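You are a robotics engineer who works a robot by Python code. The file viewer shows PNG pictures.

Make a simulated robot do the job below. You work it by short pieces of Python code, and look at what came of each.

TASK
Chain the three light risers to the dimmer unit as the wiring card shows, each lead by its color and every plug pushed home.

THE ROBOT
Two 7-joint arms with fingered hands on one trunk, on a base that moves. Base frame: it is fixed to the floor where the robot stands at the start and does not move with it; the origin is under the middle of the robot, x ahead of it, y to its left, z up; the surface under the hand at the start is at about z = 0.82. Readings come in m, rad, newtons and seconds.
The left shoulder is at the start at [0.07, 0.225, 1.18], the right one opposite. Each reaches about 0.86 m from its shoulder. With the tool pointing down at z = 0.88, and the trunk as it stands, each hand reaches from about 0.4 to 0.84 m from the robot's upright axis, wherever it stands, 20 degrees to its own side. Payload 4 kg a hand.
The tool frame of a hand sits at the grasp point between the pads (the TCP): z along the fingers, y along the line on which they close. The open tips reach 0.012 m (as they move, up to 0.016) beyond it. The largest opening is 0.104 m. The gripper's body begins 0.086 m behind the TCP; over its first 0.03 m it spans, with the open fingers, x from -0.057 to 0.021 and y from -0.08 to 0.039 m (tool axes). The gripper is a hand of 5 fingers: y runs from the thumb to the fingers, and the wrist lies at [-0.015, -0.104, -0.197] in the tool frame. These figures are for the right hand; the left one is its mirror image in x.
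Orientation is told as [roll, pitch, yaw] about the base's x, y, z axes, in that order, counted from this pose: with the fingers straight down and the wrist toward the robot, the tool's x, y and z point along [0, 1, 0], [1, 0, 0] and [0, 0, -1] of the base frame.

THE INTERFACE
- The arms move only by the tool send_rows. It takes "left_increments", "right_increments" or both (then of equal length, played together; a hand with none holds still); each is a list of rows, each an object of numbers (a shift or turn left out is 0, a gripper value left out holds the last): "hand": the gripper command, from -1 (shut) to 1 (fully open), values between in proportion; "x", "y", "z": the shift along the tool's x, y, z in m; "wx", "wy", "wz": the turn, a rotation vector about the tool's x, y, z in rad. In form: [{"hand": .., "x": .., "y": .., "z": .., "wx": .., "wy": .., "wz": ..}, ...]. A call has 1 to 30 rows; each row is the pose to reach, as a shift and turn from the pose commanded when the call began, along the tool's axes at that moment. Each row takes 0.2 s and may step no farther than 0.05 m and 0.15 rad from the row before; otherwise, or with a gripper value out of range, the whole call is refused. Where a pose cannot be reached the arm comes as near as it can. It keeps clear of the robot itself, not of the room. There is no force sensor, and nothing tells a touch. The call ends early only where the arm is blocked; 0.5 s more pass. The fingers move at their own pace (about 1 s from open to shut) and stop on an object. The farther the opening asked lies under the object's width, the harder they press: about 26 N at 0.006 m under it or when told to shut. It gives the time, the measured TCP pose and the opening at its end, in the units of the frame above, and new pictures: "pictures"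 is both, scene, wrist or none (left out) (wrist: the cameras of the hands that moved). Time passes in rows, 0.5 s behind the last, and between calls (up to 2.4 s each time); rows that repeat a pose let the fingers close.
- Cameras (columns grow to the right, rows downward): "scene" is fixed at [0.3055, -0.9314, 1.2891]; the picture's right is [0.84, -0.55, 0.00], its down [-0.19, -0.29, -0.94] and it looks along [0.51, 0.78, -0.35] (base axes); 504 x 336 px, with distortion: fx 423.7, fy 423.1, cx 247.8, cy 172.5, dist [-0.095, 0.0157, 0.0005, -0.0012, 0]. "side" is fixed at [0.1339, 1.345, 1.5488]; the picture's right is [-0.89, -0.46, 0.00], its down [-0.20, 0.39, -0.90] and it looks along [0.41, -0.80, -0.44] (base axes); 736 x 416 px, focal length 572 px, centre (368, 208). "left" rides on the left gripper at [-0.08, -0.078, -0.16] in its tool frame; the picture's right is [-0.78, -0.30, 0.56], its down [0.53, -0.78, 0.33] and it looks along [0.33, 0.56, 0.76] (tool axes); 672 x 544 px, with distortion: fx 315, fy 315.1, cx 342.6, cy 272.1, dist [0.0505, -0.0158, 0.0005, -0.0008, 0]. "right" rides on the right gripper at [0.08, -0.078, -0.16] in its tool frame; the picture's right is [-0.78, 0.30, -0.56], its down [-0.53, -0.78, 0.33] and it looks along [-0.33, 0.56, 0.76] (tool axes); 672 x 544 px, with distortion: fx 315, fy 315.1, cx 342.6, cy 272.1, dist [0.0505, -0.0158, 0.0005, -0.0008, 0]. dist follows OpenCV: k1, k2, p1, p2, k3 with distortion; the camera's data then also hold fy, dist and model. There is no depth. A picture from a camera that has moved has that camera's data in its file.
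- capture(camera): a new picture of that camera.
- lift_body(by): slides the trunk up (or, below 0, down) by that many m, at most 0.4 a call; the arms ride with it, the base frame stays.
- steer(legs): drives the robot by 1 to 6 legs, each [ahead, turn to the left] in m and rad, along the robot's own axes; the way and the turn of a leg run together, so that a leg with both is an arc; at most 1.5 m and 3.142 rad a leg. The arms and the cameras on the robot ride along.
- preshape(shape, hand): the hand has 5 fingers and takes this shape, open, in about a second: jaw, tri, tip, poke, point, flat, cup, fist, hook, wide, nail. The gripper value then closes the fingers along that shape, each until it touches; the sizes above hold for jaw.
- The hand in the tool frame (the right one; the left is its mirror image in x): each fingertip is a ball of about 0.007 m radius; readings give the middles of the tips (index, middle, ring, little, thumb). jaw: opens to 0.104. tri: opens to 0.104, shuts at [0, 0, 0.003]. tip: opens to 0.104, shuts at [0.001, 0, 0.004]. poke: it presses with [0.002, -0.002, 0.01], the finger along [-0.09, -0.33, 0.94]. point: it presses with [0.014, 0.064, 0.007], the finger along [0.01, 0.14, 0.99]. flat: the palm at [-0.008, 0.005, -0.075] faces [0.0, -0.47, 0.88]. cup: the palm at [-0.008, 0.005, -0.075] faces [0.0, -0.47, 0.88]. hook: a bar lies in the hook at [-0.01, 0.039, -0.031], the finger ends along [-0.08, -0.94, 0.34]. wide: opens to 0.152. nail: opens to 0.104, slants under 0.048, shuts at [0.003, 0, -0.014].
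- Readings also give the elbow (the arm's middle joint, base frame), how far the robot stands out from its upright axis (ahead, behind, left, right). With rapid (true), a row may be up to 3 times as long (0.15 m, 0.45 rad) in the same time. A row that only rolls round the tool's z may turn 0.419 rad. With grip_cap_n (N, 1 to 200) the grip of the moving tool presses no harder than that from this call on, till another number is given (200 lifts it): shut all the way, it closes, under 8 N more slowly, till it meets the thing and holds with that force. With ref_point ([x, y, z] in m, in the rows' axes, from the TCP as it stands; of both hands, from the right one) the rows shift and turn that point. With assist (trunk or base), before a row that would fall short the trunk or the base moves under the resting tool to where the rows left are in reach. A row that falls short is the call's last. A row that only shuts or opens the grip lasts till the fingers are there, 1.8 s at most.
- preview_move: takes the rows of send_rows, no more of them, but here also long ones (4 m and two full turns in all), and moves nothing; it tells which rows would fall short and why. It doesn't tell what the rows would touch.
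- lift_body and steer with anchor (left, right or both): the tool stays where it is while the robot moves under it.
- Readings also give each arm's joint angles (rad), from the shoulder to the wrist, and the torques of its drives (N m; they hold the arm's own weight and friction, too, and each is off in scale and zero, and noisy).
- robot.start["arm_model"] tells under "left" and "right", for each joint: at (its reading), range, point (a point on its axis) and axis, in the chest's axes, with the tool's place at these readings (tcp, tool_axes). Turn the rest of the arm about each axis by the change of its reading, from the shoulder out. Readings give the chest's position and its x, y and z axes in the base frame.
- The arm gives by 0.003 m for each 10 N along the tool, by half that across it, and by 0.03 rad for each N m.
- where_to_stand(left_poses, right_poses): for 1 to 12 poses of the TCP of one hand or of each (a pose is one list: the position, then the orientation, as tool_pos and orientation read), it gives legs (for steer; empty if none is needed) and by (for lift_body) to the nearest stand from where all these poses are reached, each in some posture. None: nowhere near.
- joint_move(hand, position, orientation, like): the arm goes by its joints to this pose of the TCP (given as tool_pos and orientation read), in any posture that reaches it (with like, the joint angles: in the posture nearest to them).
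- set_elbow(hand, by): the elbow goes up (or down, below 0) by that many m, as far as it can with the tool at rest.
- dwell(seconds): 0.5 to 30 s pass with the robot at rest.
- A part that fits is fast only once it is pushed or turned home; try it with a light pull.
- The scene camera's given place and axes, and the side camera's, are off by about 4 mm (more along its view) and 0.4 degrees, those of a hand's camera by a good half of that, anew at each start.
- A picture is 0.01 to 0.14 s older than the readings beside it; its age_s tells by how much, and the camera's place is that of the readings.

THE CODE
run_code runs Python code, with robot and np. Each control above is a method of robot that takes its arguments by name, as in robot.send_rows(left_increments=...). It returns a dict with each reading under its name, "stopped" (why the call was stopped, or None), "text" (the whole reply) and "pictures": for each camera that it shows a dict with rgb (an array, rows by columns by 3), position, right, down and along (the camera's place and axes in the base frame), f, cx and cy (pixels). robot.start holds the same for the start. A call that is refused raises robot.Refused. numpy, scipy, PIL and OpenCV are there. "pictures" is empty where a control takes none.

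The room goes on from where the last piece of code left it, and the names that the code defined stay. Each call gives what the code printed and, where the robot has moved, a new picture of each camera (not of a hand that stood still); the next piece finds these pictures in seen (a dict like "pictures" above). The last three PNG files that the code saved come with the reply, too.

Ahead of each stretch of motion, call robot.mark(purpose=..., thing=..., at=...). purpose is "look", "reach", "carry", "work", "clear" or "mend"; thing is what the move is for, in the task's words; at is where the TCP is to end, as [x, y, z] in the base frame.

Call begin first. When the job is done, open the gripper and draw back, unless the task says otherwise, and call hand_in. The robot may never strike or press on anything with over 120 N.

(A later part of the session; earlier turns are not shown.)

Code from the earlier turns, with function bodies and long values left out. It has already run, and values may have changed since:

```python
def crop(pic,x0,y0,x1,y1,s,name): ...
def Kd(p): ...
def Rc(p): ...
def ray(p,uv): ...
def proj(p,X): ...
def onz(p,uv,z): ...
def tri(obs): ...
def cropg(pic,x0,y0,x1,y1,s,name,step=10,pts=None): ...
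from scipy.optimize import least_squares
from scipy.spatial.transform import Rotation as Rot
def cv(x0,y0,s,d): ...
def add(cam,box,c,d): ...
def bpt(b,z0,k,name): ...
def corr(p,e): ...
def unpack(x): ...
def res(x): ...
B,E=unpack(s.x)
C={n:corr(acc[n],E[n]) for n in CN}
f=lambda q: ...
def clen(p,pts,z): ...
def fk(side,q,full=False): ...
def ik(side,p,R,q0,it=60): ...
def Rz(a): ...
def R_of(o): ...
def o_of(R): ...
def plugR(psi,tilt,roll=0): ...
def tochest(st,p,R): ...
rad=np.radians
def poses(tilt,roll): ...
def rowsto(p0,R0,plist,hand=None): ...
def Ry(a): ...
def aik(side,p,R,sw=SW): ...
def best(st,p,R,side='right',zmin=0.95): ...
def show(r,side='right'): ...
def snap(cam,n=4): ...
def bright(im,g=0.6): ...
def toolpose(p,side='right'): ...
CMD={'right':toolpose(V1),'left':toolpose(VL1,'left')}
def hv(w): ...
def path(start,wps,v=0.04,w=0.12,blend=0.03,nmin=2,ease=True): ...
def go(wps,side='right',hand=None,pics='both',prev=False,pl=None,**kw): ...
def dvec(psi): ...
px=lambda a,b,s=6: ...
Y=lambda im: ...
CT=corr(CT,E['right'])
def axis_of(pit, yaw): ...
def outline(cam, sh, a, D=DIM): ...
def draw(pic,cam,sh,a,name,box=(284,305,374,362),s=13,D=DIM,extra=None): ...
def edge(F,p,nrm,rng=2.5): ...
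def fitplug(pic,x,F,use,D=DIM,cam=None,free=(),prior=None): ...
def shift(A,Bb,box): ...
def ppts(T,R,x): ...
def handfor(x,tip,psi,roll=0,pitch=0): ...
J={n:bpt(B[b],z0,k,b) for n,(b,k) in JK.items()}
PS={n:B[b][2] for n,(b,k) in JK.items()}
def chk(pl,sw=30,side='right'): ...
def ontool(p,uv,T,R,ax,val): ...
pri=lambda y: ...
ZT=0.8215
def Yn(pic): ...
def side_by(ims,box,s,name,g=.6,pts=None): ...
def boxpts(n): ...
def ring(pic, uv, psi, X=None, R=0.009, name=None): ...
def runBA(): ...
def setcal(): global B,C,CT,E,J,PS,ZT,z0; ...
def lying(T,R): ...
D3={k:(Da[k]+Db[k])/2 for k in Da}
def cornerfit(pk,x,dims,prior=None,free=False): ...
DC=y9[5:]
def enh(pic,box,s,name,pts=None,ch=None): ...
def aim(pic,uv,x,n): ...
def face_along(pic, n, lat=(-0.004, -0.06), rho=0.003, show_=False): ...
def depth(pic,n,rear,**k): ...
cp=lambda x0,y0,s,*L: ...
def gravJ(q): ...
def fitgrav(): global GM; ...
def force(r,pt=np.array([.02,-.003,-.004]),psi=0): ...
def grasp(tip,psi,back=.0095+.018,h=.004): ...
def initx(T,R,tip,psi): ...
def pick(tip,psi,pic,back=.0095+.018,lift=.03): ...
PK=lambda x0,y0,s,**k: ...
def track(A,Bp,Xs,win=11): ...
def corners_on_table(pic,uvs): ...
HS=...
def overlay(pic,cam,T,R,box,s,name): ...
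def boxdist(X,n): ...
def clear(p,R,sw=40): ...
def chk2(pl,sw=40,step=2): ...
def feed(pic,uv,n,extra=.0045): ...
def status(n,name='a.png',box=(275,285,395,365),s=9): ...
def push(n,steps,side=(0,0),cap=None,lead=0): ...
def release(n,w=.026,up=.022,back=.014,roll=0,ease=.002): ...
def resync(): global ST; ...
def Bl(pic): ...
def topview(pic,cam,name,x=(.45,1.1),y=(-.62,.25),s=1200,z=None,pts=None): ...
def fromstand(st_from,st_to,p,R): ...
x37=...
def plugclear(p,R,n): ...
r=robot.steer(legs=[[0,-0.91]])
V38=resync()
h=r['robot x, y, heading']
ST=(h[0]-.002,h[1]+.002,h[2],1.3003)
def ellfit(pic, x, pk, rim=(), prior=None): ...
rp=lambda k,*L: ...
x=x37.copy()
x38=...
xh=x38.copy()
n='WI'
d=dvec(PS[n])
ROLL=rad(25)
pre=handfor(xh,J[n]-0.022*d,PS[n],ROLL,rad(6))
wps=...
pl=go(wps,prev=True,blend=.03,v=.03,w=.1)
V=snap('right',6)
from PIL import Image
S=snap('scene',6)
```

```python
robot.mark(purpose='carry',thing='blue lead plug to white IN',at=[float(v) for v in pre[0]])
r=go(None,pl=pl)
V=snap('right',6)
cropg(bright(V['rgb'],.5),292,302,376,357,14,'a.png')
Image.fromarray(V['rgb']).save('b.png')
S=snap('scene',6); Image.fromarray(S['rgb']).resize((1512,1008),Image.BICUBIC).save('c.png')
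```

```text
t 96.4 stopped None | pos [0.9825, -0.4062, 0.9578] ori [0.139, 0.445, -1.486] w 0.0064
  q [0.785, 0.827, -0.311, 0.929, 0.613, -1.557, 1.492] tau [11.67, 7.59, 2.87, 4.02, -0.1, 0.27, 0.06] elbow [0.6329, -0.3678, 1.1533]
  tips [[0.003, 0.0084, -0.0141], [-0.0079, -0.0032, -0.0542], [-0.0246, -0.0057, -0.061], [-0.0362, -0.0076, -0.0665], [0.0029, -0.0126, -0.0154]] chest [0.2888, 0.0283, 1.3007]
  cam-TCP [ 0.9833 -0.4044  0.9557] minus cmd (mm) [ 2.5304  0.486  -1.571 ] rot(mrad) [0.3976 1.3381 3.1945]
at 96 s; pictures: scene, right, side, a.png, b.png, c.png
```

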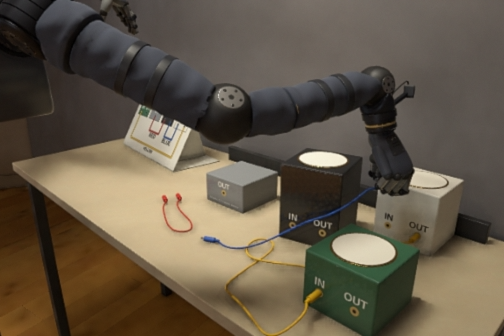

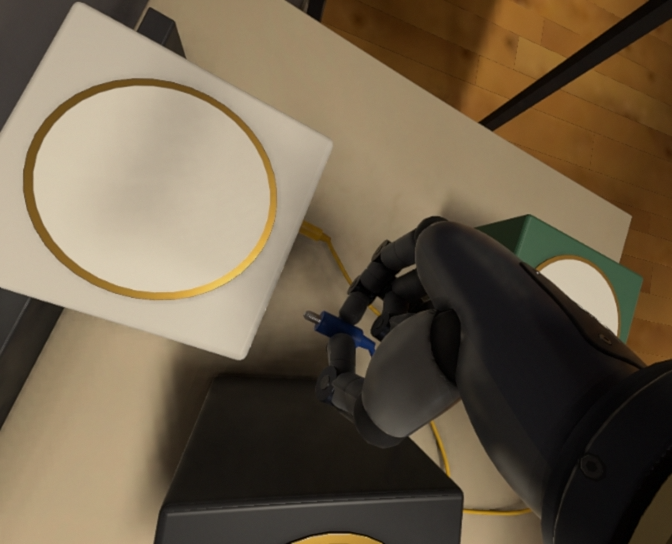

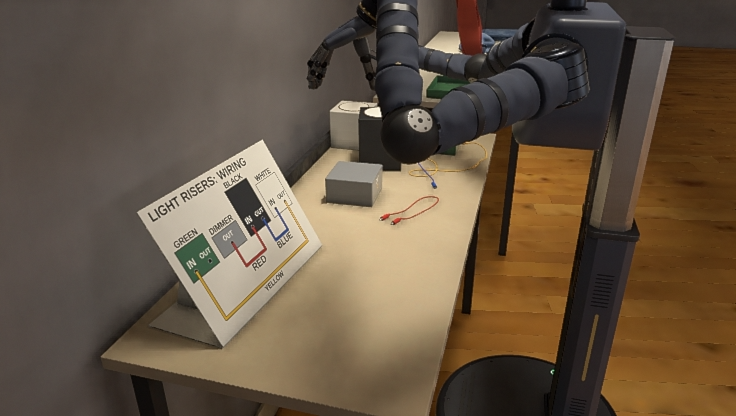

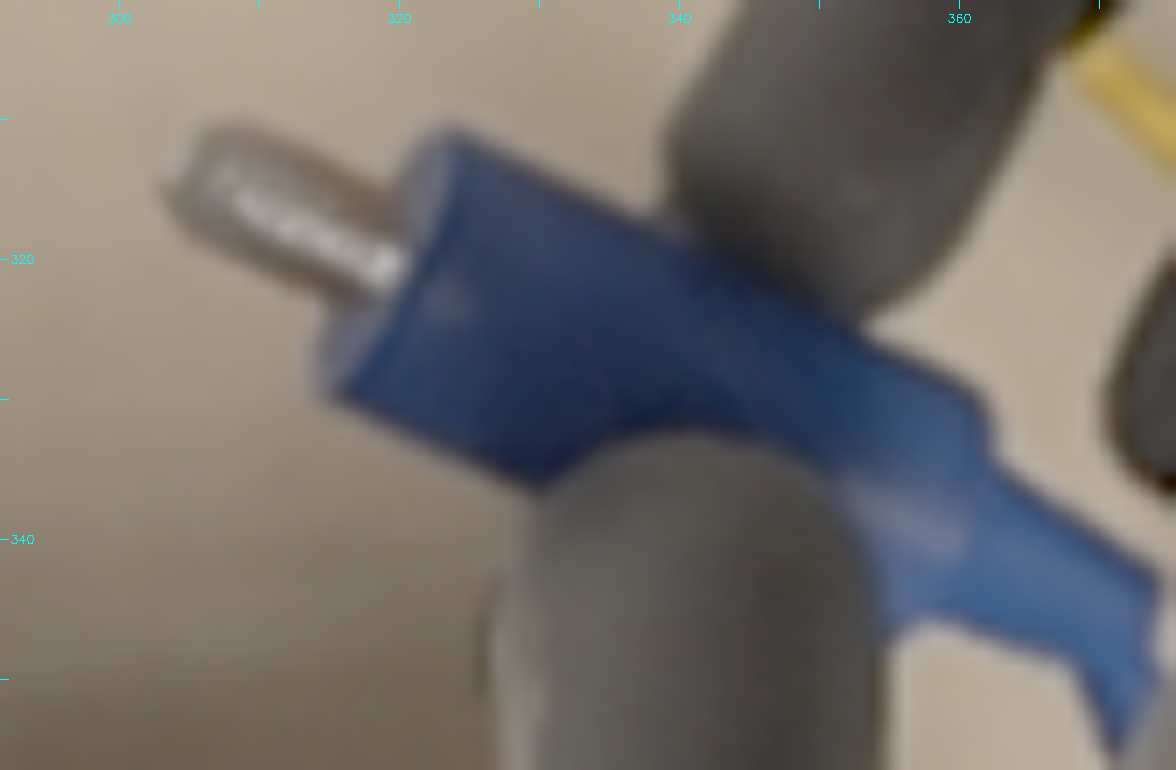

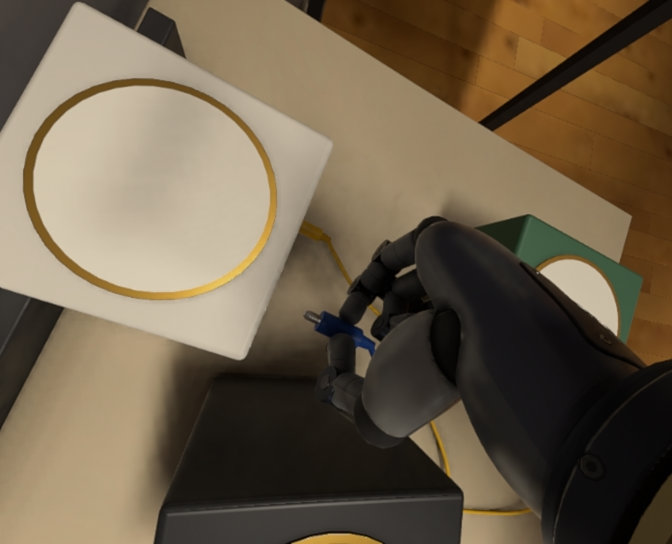

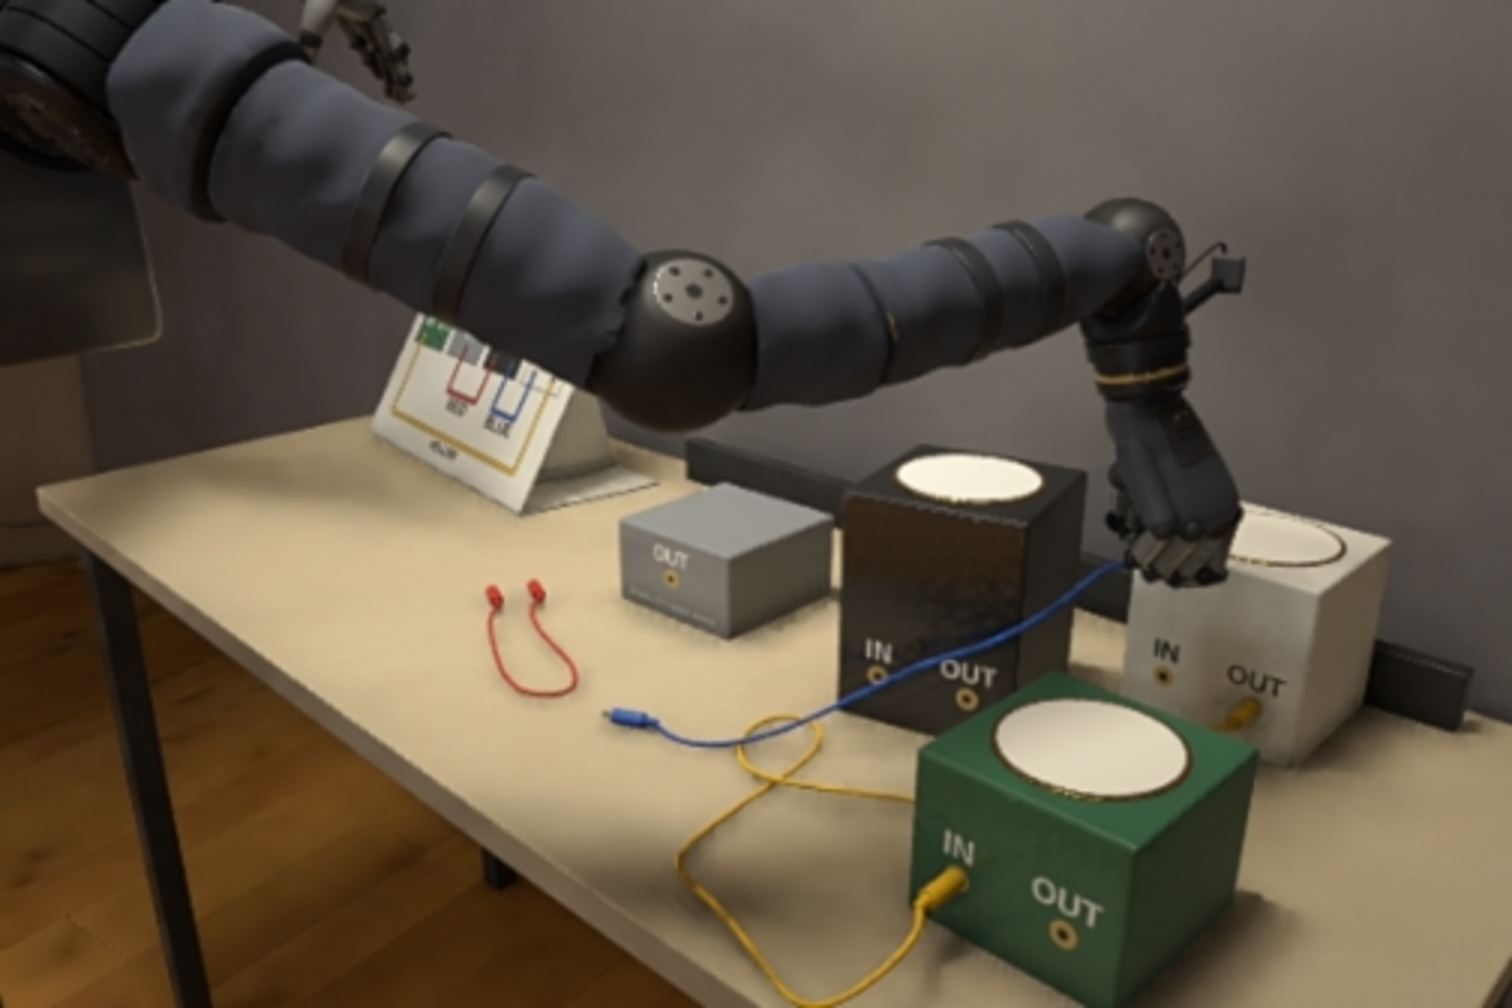

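```python
cropg(enh(V['rgb'][:, :]) if False else bright(V['rgb'],.4),292,302,376,357,14,'a.png')
pk=PK(292,302,14,FT=(452,127),FB=(330,400),RT=(975,388),tip=(176,163))
x39=ellfit(V,xh,pk,rp('f',(452,195),(422,270),(382,340),(398,190),(316,362))+rp('r',(993,450),(966,548),(925,612)))
x39b=cornerfit(pk,xh,DC)
def drawplug(V,x,name='b.png',g=.4):
    t=np.linspace(0,2*np.pi,24)[:,None]; a=axis_of(*x[3:5]); nn=np.cross(a,x[:3]-CT['position']); nn/=np.linalg.norm(nn); m=np.cross(a,nn)
    c=np.cos(t)*nn+np.sin(t)*m
    P=np.vstack([x[:3]+.006*c,x[:3]-a*DC[1]+.006*c,x[:3]+a*(DC[2]-.0027)+.00275*c])
    cropg(bright(V['rgb'],g),292,302,376,357,14,name,pts=proj(CT,P))
drawplug(V,x39)
```

```text
sh [16.2953 -0.677  -4.6222] pit,yaw [ 9.1845 -0.8856] tip [25.5917 -0.8225 -3.1191] pinch [ 0.5023 -0.4297 -7.1757] rms 0.92 sd [0.3 0.3 0.6] 0.7
sh [15.3338  0.5771 -2.0646] pit,yaw [11.5553  0.0009] dims [] tip [24.5612  0.5772 -0.178 ] rms 1.1 sd [1.2984 1.5674 3.2053]
at 96 s; pictures: a.png, b.png
```

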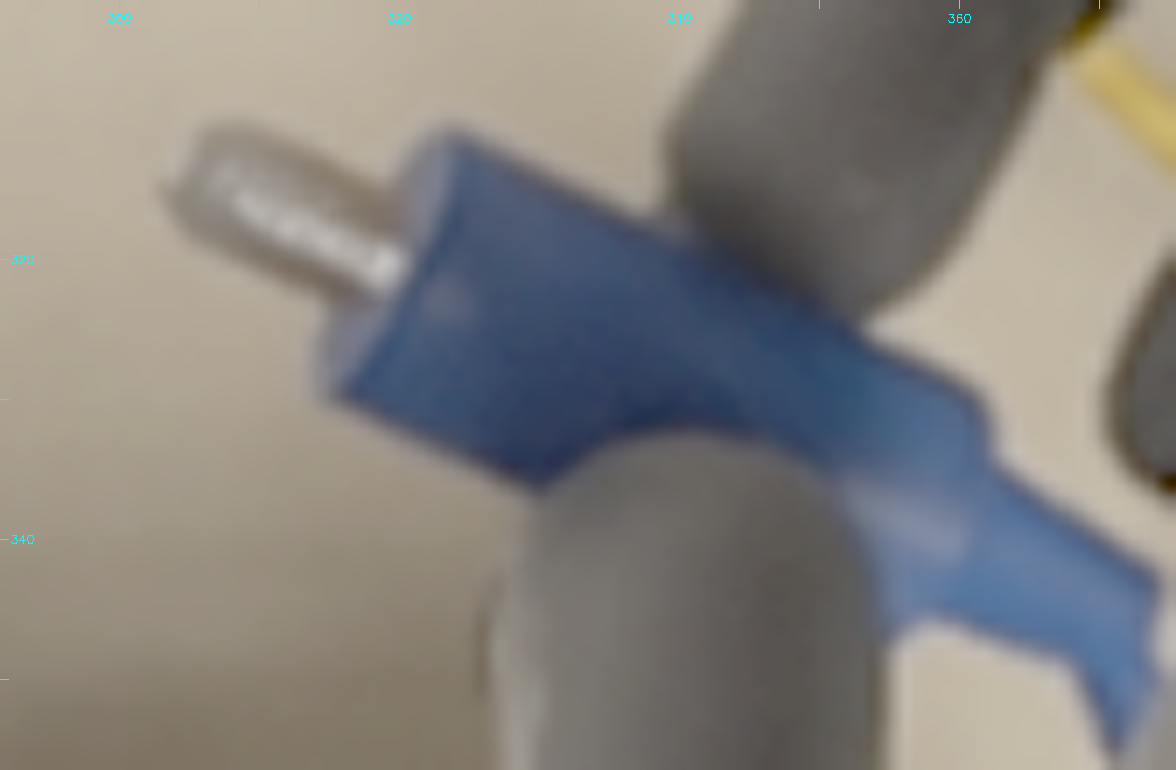

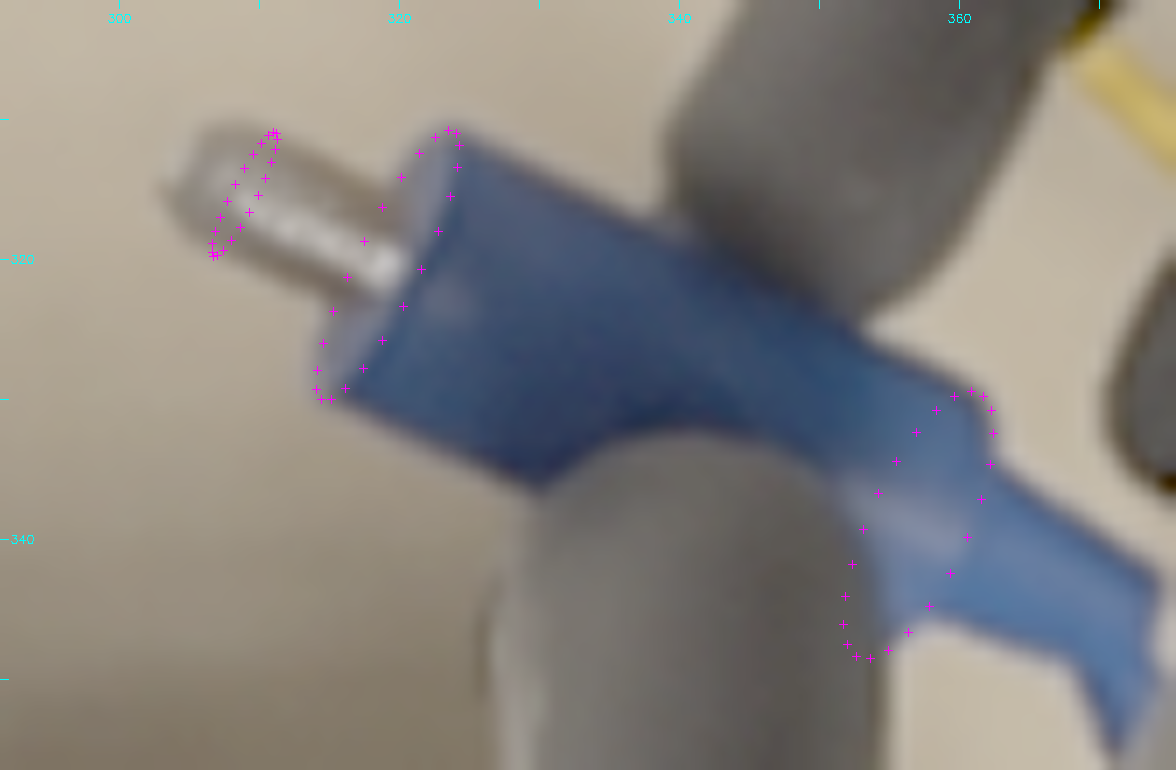

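```python
Vhi=V
r=robot.lift_body(by=-0.11); show(r,'right')
CMD['right']=(CMD['right'][0]+[0,0,-.11],CMD['right'][1]); ST=(ST[0],ST[1],ST[2],ST[3]-.11)
V=snap('right',8); T,R=toolpose(V); print(T,(T-CMD['right'][0])*1000, force(r,psi=PS[n]))
cropg(bright(V['rgb'],.4),292,302,376,357,14,'a.png')
Image.fromarray(bright(V['rgb'],.7)).resize((1344,1088),Image.BICUBIC).save('b.png')
S=snap('scene',12); cropg(bright(S['rgb'],.6),340,180,440,260,12,'c.png')
```

```text
t 98.4 stopped None | pos [0.9827, -0.4049, 0.8479] ori [0.141, 0.445, -1.484] w 0.0065
  q [0.782, 0.831, -0.319, 0.93, 0.623, -1.55, 1.497] tau [11.69, 7.22, 2.7, 3.62, -0.14, 0.23, -0.01] elbow [0.6324, -0.3686, 1.0467]
  tips [[0.003, 0.0084, -0.0141], [-0.0079, -0.0032, -0.0542], [-0.0246, -0.0057, -0.061], [-0.0362, -0.0076, -0.0665], [0.0029, -0.0126, -0.0154]] chest [0.289, 0.0297, 1.1914]
[ 0.9822 -0.4062  0.8464] [ 1.5017 -1.3427 -0.8193] (array([0. , 0.2, 0.3]), array([-0.19,  0.19,  0.18, -0.08,  0.04,  0.02, -0.01]))
at 98 s; pictures: scene, right, left, side, a.png, b.png, c.png
```

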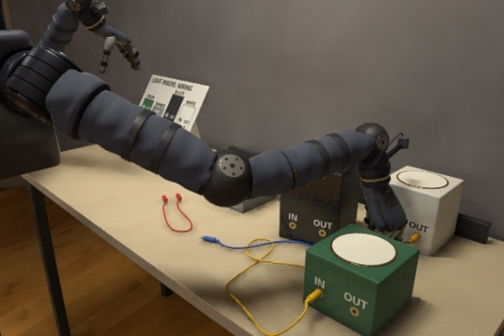

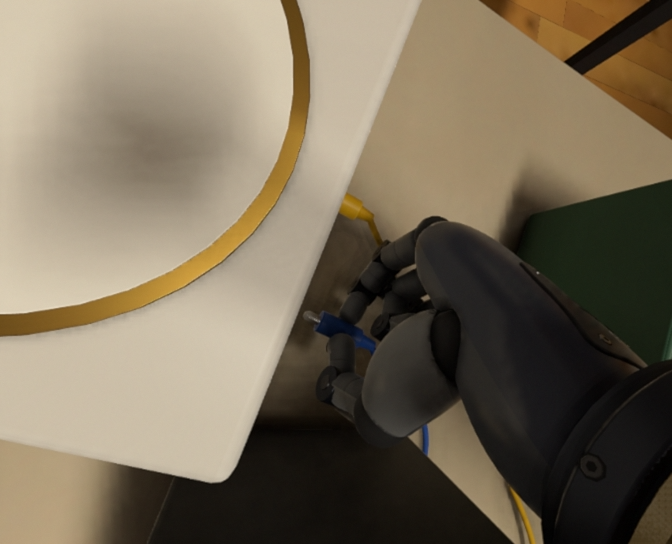

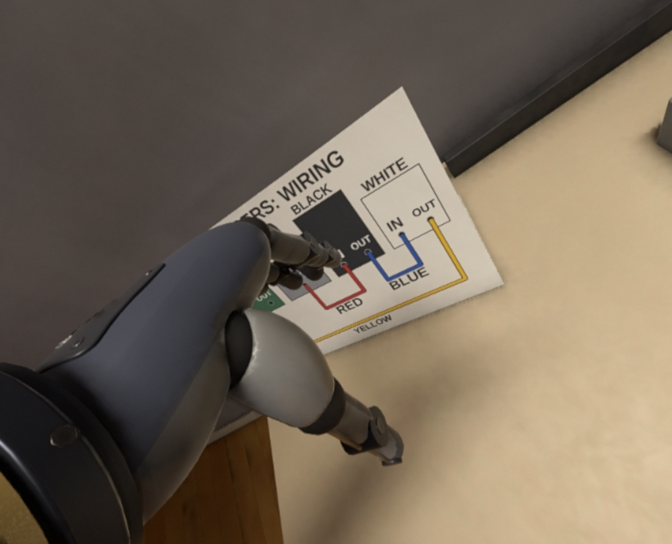

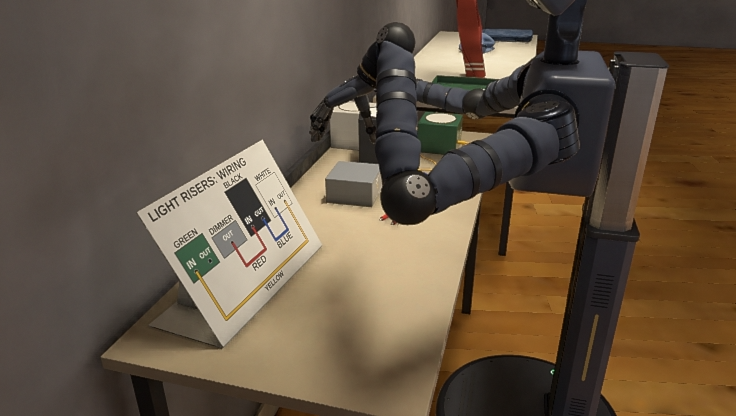

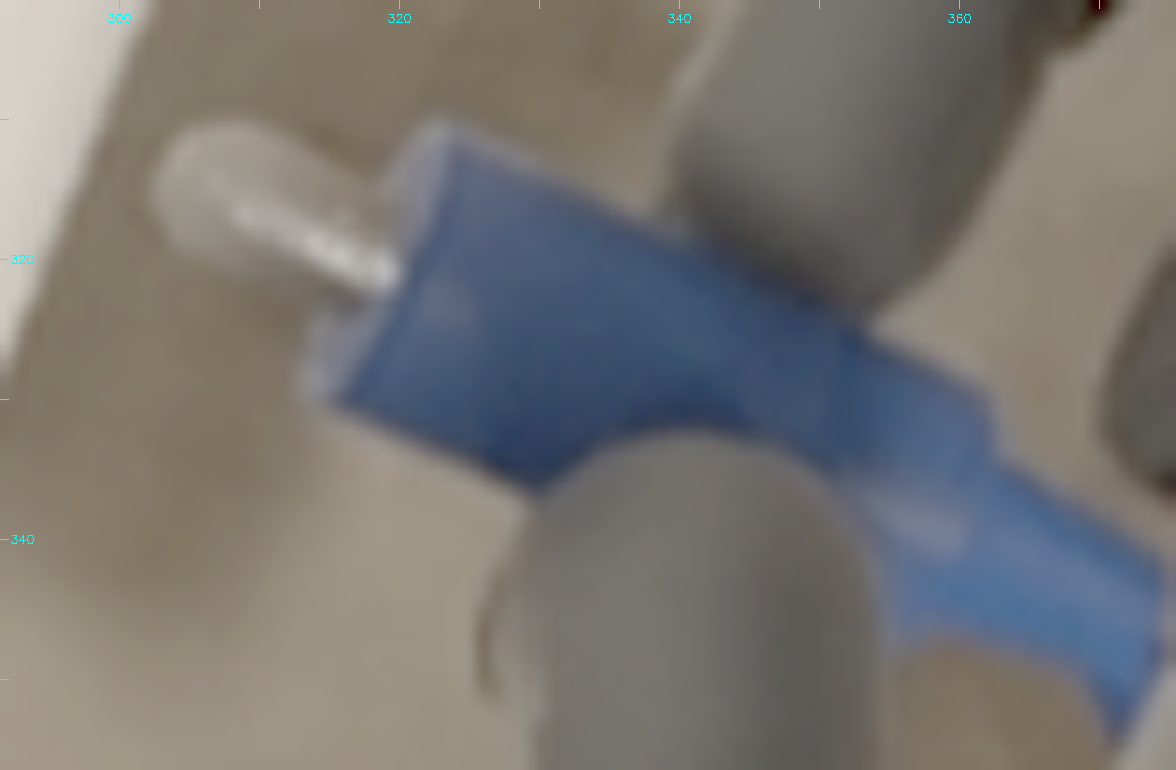

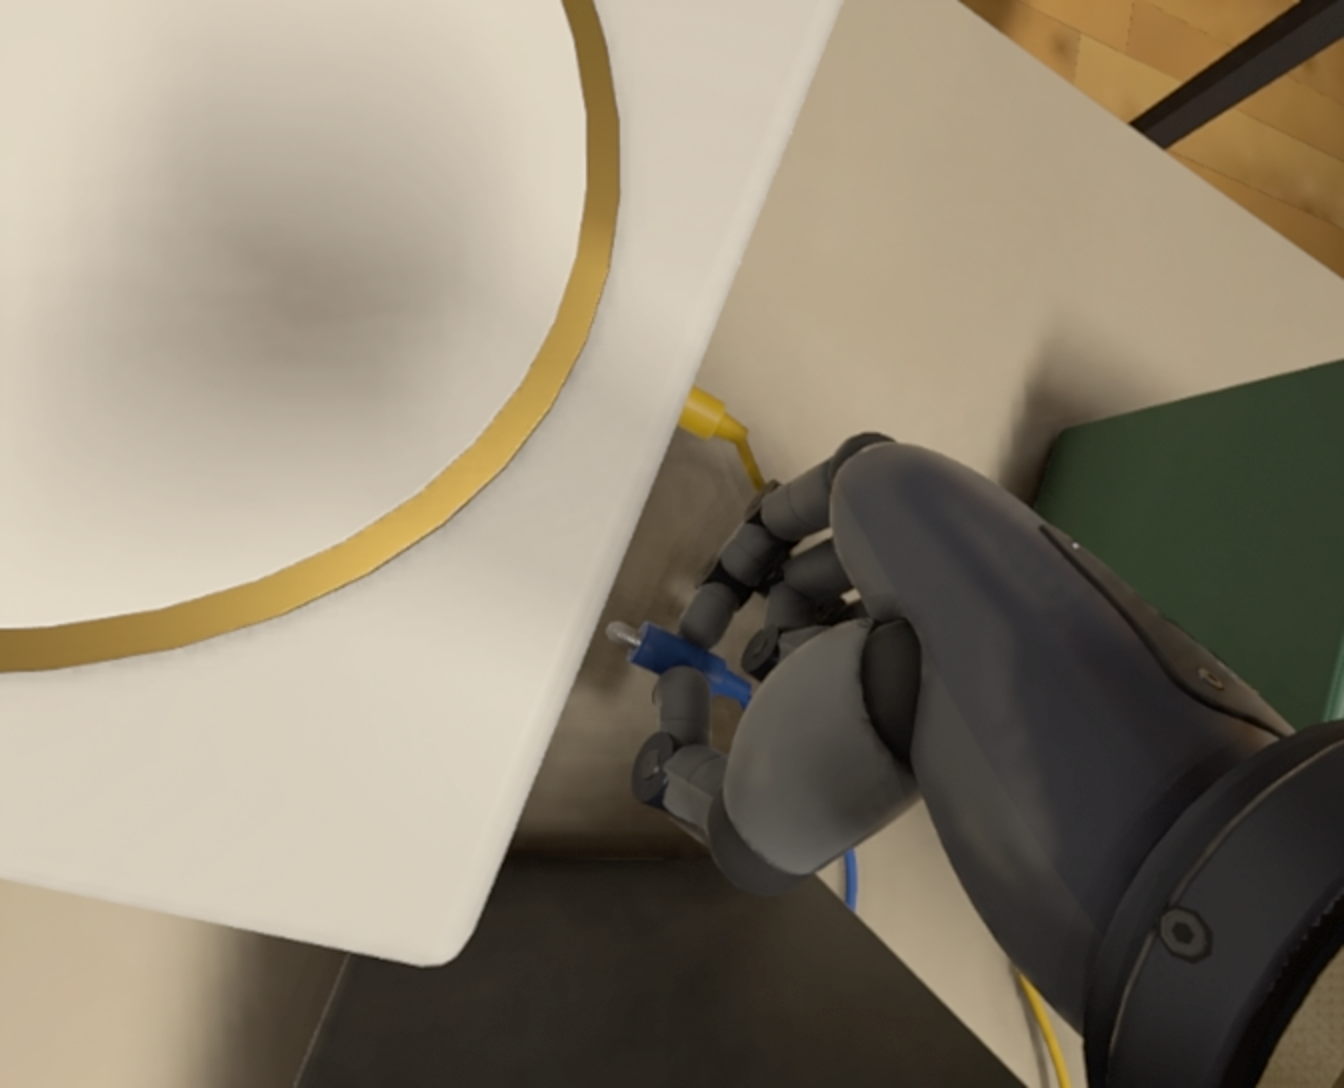

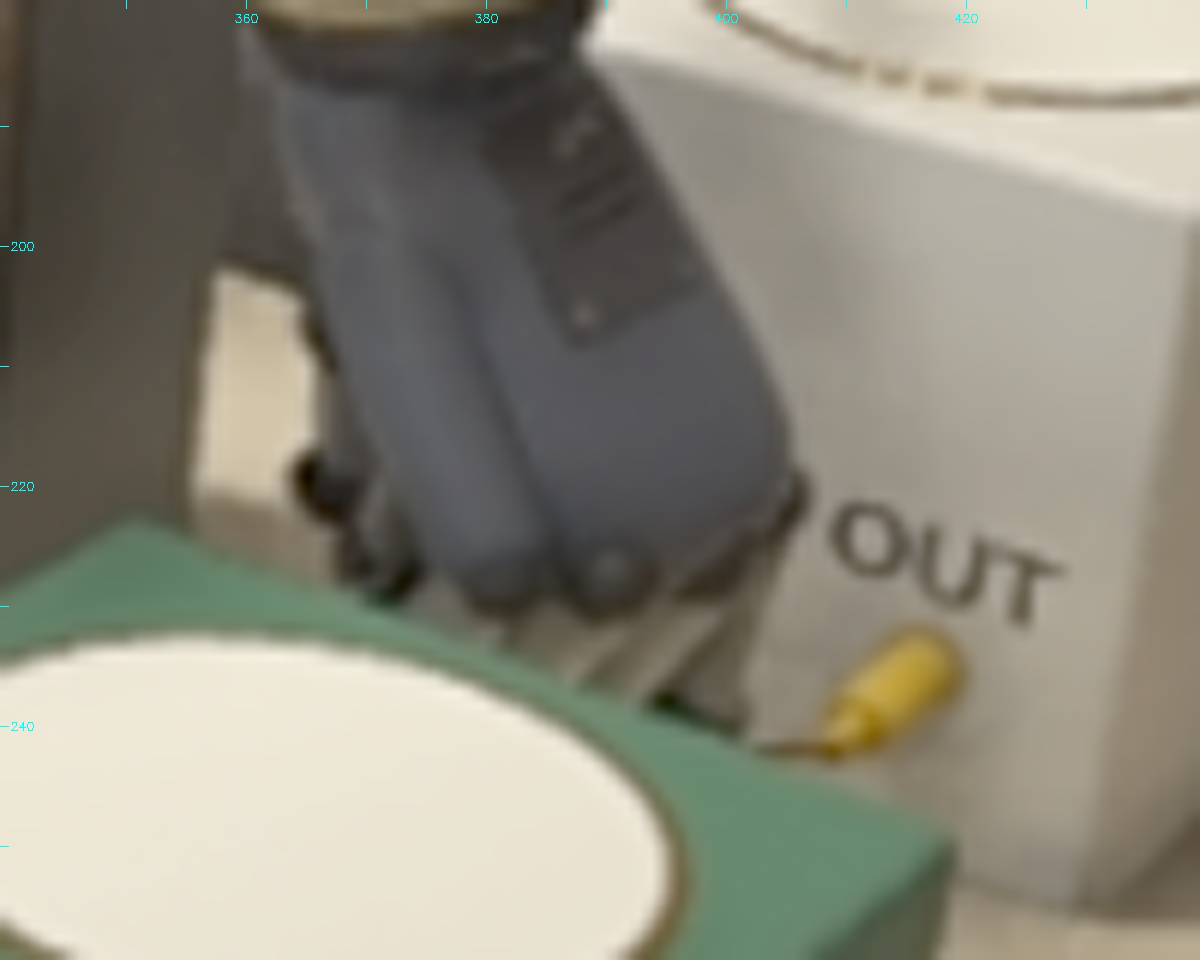

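```python
pk=PK(292,302,14,FT=(448,121),FB=(322,402),RT=(977,388),tip=(158,170))
pinchy=lambda y:[((y[:3]-axis_of(*y[3:5])*.016)[1]+.002)/.0004]
rim=rp('f',(449,195),(420,270),(380,342),(385,190),(304,362))+rp('r',(995,450),(968,548),(928,625))
x40=ellfit(V,x39,pk,rim); x41=ellfit(V,x39,pk,rim,prior=pinchy)
drawplug(V,x41,'a.png')
def goldpts(pic,c0,Ro=.055):
    cam=corr(pic,E['right']); rgb=pic['rgb'].astype(float); G=(rgb[...,0]-rgb[...,2])/(rgb.sum(2)+30)
    out=[]
    from scipy.ndimage import map_coordinates as mc
    for t in np.linspace(0,2*np.pi,90,endpoint=False):
        rr=np.linspace(Ro-.012,Ro+.008,200); P=c0+np.c_[rr*np.cos(t),rr*np.sin(t),0*rr]
        if ((P-cam['position'])@cam['along']).min()<.015: continue
        U=proj(cam,P)
        if U.min()<3 or U[:,0].max()>668 or U[:,1].max()>540: continue
        g=mc(G,U[:,::-1].T,order=1); i=g.argmax()
        if g[i]<.2: continue
        lo=np.median(g[-15:]); h=(g[i]+lo)/2; k=i+np.argmax(g[i:]<h)
        lo2=np.median(g[:15]); h2=(g[i]+lo2)/2; k2=i-np.argmax(g[i::-1]<h2)
        if k<=i or k2>=i: continue
        f=(g[k-1]-h)/(g[k-1]-g[k]); f2=(g[k2+1]-h2)/(g[k2+1]-g[k2])
        out.append((U[k-1]+f*(U[k]-U[k-1]),U[k2+1]+f2*(U[k2]-U[k2+1])))
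    return np.array(out)
l=dvec(PS[n]+np.pi/2); cW=(J['WI']+J['WO'])/2+.07*d; cW[2]=ZT+.139; print(cW,np.linalg.norm(J['WI']-J['WO']))
for nm,pic in (('hi',Vhi),('lo',V)):
    g=goldpts(pic,cW); cam=corr(pic,E['right']); print(nm,len(g),cam['position'])
    for z in (cW[2]-.002,cW[2],cW[2]+.002):
        for j in (0,1):
            P=np.array([onz(cam,u,z) for u in g[:,j]])[:,:2]
            s=least_squares(lambda y:np.linalg.norm(P-y[:2],axis=1)-y[2],[cW[0],cW[1],.055],loss='soft_l1',f_scale=.0003)
            print('  z',round(z,4),j,(Rz(PS[n]).T@(np.r_[s.x[:2],z]-cW)*1000).round(2),(s.x[2]*1000).round(2),(np.std(s.fun)*1000).round(2))
cropg(bright(V['rgb'],.7),325,180,395,240,14,'b.png',pts=proj(corr(V,E['right']),[J['WO']-k*d+s*.006*l for k in (0,.013,.026) for s in (-1,0,1)]))
```

```text
sh [18.0741 -2.6619 -8.1278] pit,yaw [ 7.7037 -1.8961] tip [27.4022 -2.9735 -6.866 ] pinch [  2.2272  -2.1325 -10.2714] rms 1.17 sd [0.3 0.3 0.6] 0.6
sh [18.0313 -2.6139 -8.0369] pit,yaw [ 7.7474 -1.8946] tip [27.3585 -2.9253 -6.7679] pinch [  2.186   -2.0849 -10.1926] rms 1.14 sd [0.3 0.3 0.5] 0.6
[ 1.1036 -0.4201  0.9598] 0.07030539459779493
hi 90 [ 1.0416 -0.4036  1.1403]
  z 0.9578 0 [ 0.7   0.63 -2.  ] 56.37 0.07
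  z 0.9578 1 [ 1.03  0.44 -2.  ] 52.96 0.08
  z 0.9598 0 [0.06 0.94 0.  ] 55.76 0.07
  z 0.9598 1 [0.39 0.75 0.  ] 52.38 0.07
  z 0.9618 0 [-0.57  1.24  2.  ] 55.14 0.07
  z 0.9618 1 [-0.26  1.05  2.  ] 51.8 0.07
lo 26 [ 1.0403 -0.4055  1.0311]
  z 0.9578 0 [-0.95 -0.43 -2.  ] 56.45 0.05
  z 0.9578 1 [ 0.15 -0.91 -2.  ] 53.6 0.05
  z 0.9598 0 [-2.54  0.31  0.  ] 54.91 0.05
  z 0.9598 1 [-1.47 -0.15  0.  ] 52.13 0.05
  z 0.9618 0 [-4.13  1.06  2.  ] 53.37 0.05
  z 0.9618 1 [-3.09  0.6   2.  ] 50.67 0.04
at 98 s; pictures: a.png, b.png
```

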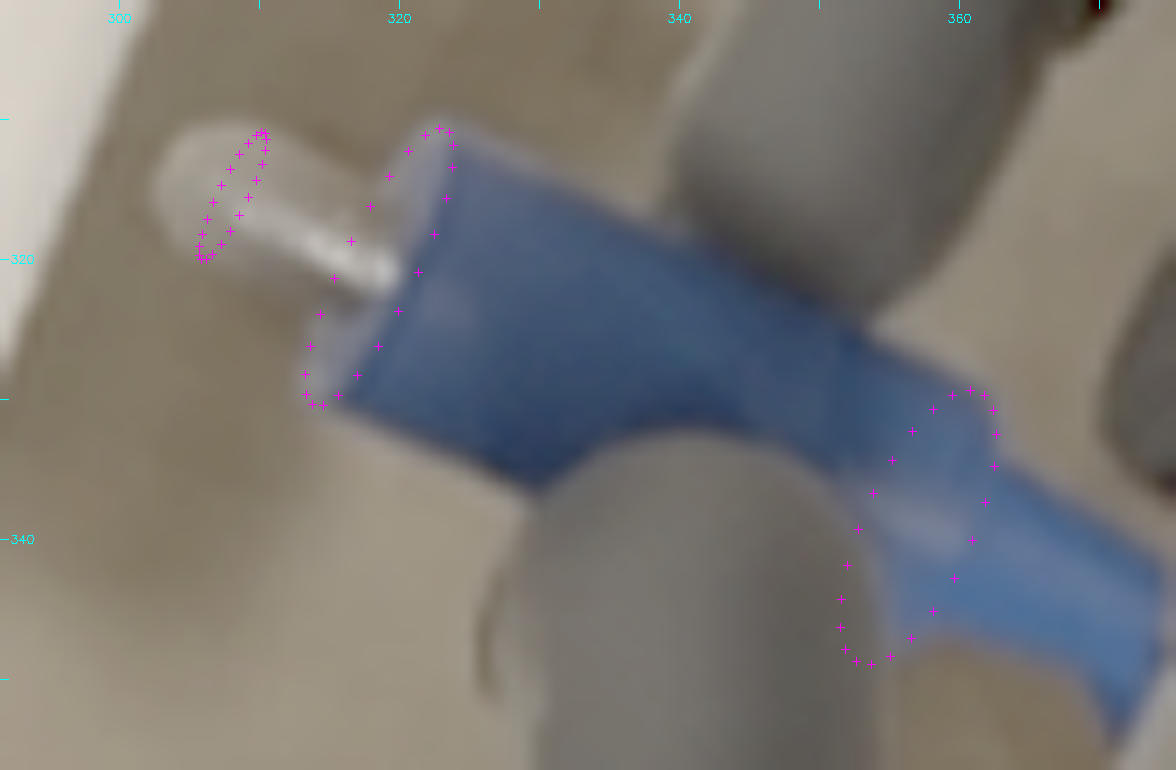

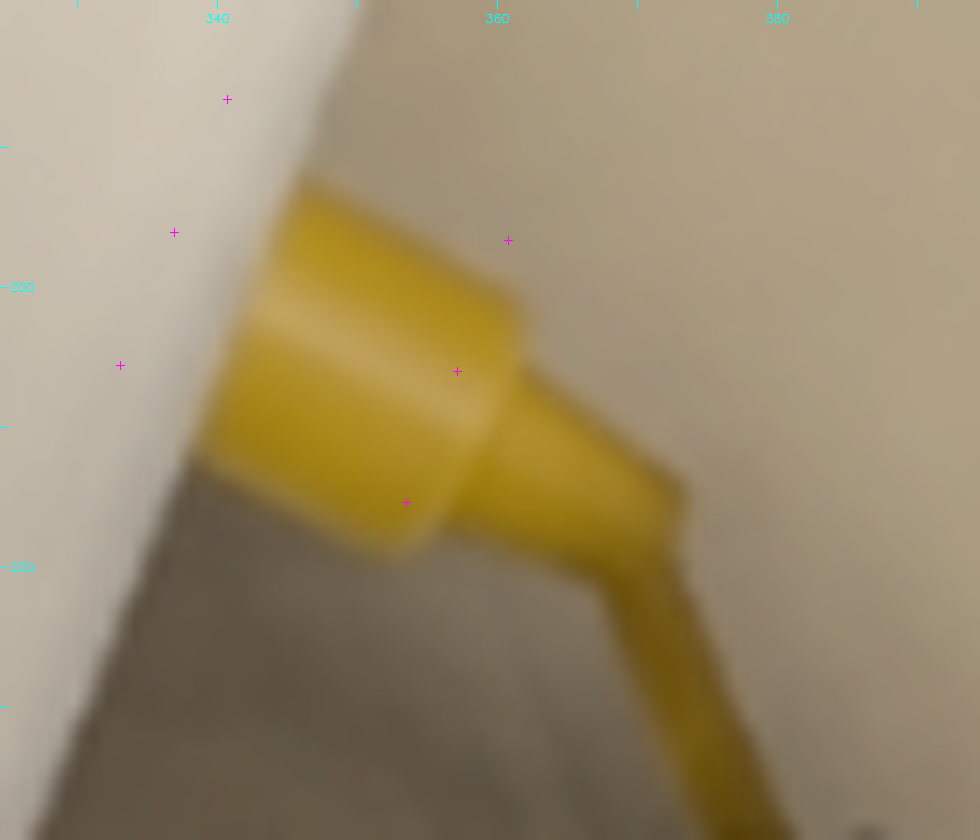

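```python
xh=x41.copy()
print(HS.round(3))
for ro in (20,25,30):
  for pit in (0,4,8,12):
    p,R=handfor(xh,J[n]+.0094*d,PS[n],rad(ro),rad(pit)); p=p+(J[n]-.016*d)-(p+R@(xh[:3]-.016*axis_of(*xh[3:5])))
    o,m,q=clear(p,R); print(ro,pit,{k:v for k,v in o.items() if v[0]<45},plugclear(p,R,'WO'),None if m is None else round(m,2))
```

```text
[[ 0.003  0.012 -0.014  0.008]
 [ 0.004  0.026 -0.017  0.008]
 [ 0.005  0.042 -0.035  0.009]
 [ 0.006  0.035 -0.06   0.009]
 [ 0.008  0.026 -0.086  0.012]
 [-0.012  0.032 -0.034  0.01 ]
 [-0.01   0.006 -0.032  0.009]
 [-0.012  0.028 -0.08   0.012]
 [-0.031  0.032 -0.04   0.01 ]
 [-0.028  0.006 -0.04   0.009]
 [-0.031  0.026 -0.082  0.012]
 [-0.048  0.028 -0.055  0.01 ]
 [-0.043  0.006 -0.05   0.009]
 [-0.047  0.022 -0.09   0.012]
 [ 0.003 -0.016 -0.015  0.009]
 [ 0.003 -0.042 -0.024  0.011]
 [ 0.003 -0.05  -0.056  0.013]
 [ 0.    -0.045 -0.09   0.024]
 [-0.035  0.    -0.105  0.023]
 [-0.002  0.    -0.108  0.023]
 [-0.035 -0.03  -0.122  0.023]
 [-0.015 -0.062 -0.141  0.033]
 [-0.015 -0.104 -0.197  0.038]
 [ 0.084 -0.084 -0.169  0.018]
 [ 0.05  -0.082 -0.165  0.007]]
20 0 {'K': (21, 21), 'W': (3, 17), 'T': (28, 1)} (7, 2) 0.52
20 4 {'K': (18, 21), 'W': (6, 15), 'T': (27, 1)} (7, 2) 0.54
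20 8 {'K': (15, 21), 'W': (7, 15), 'T': (27, 1)} (7, 2) 0.56
20 12 {'K': (12, 21), 'W': (7, 14), 'T': (27, 1)} (7, 2) 0.6
25 0 {'K': (30, 26), 'W': (3, 17), 'T': (25, 1)} (5, 2) 0.53
25 4 {'K': (28, 26), 'W': (6, 15), 'T': (25, 1)} (5, 2) 0.54
25 8 {'K': (24, 25), 'W': (7, 15), 'T': (25, 1)} (5, 2) 0.57
25 12 {'K': (20, 25), 'W': (7, 14), 'T': (25, 1)} (5, 2) 0.6
30 0 {'K': (36, 26), 'W': (3, 17), 'T': (23, 1)} (4, 2) 0.48
30 4 {'K': (33, 26), 'W': (6, 15), 'T': (23, 1)} (4, 2) 0.56
30 8 {'K': (32, 25), 'W': (7, 15), 'T': (22, 1)} (5, 2) 0.57
30 12 {'K': (27, 25), 'W': (7, 14), 'T': (22, 1)} (5, 2) 0.6
at 98 s; pictures: none, as the robot has not moved
```

```python
tg=handfor(xh,J[n]-0.021*d+.001*l-[0,0,.0005],PS[n],rad(24),rad(6))
print(tg[0]-CMD['right'][0])
r=go([tg],w=.06,nmin=3)
V=snap('right',8); T,R=toolpose(V)
cropg(bright(V['rgb'],.4),292,302,376,357,14,'a.png')
cropg(bright(V['rgb'],.5),245,270,335,340,13,'b.png',pts=proj(corr(V,E['right']),[J[n]+s*.006*l for s in (-1,0,1)]))
Image.fromarray(bright(V['rgb'],.7)).resize((1344,1088),Image.BICUBIC).save('c.png')
```

```text
[ 0.0013  0.0005 -0.0012]
t 99.6 stopped None | pos [0.9828, -0.4049, 0.8476] ori [0.225, 0.424, -1.408] w 0.0065
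  q [0.689, 0.862, -0.281, 1.035, 0.646, -1.482, 1.51] tau [11.11, 8.02, 3.11, 3.18, -0.03, 0.35, -0.05] elbow [0.6112, -0.3807, 1.0371]
  tips [[0.003, 0.0084, -0.0141], [-0.0079, -0.0032, -0.0542], [-0.0246, -0.0057, -0.061], [-0.0362, -0.0076, -0.0665], [0.0029, -0.0126, -0.0154]] chest [0.2894, 0.0297, 1.1914]
  cam-TCP [ 0.9834 -0.4056  0.8462] minus cmd (mm) [ 1.3147 -1.3008  0.1893] rot(mrad) [ 2.4309  3.3604 -0.5993]
at 100 s; pictures: scene, right, side, a.png, b.png, c.png
```

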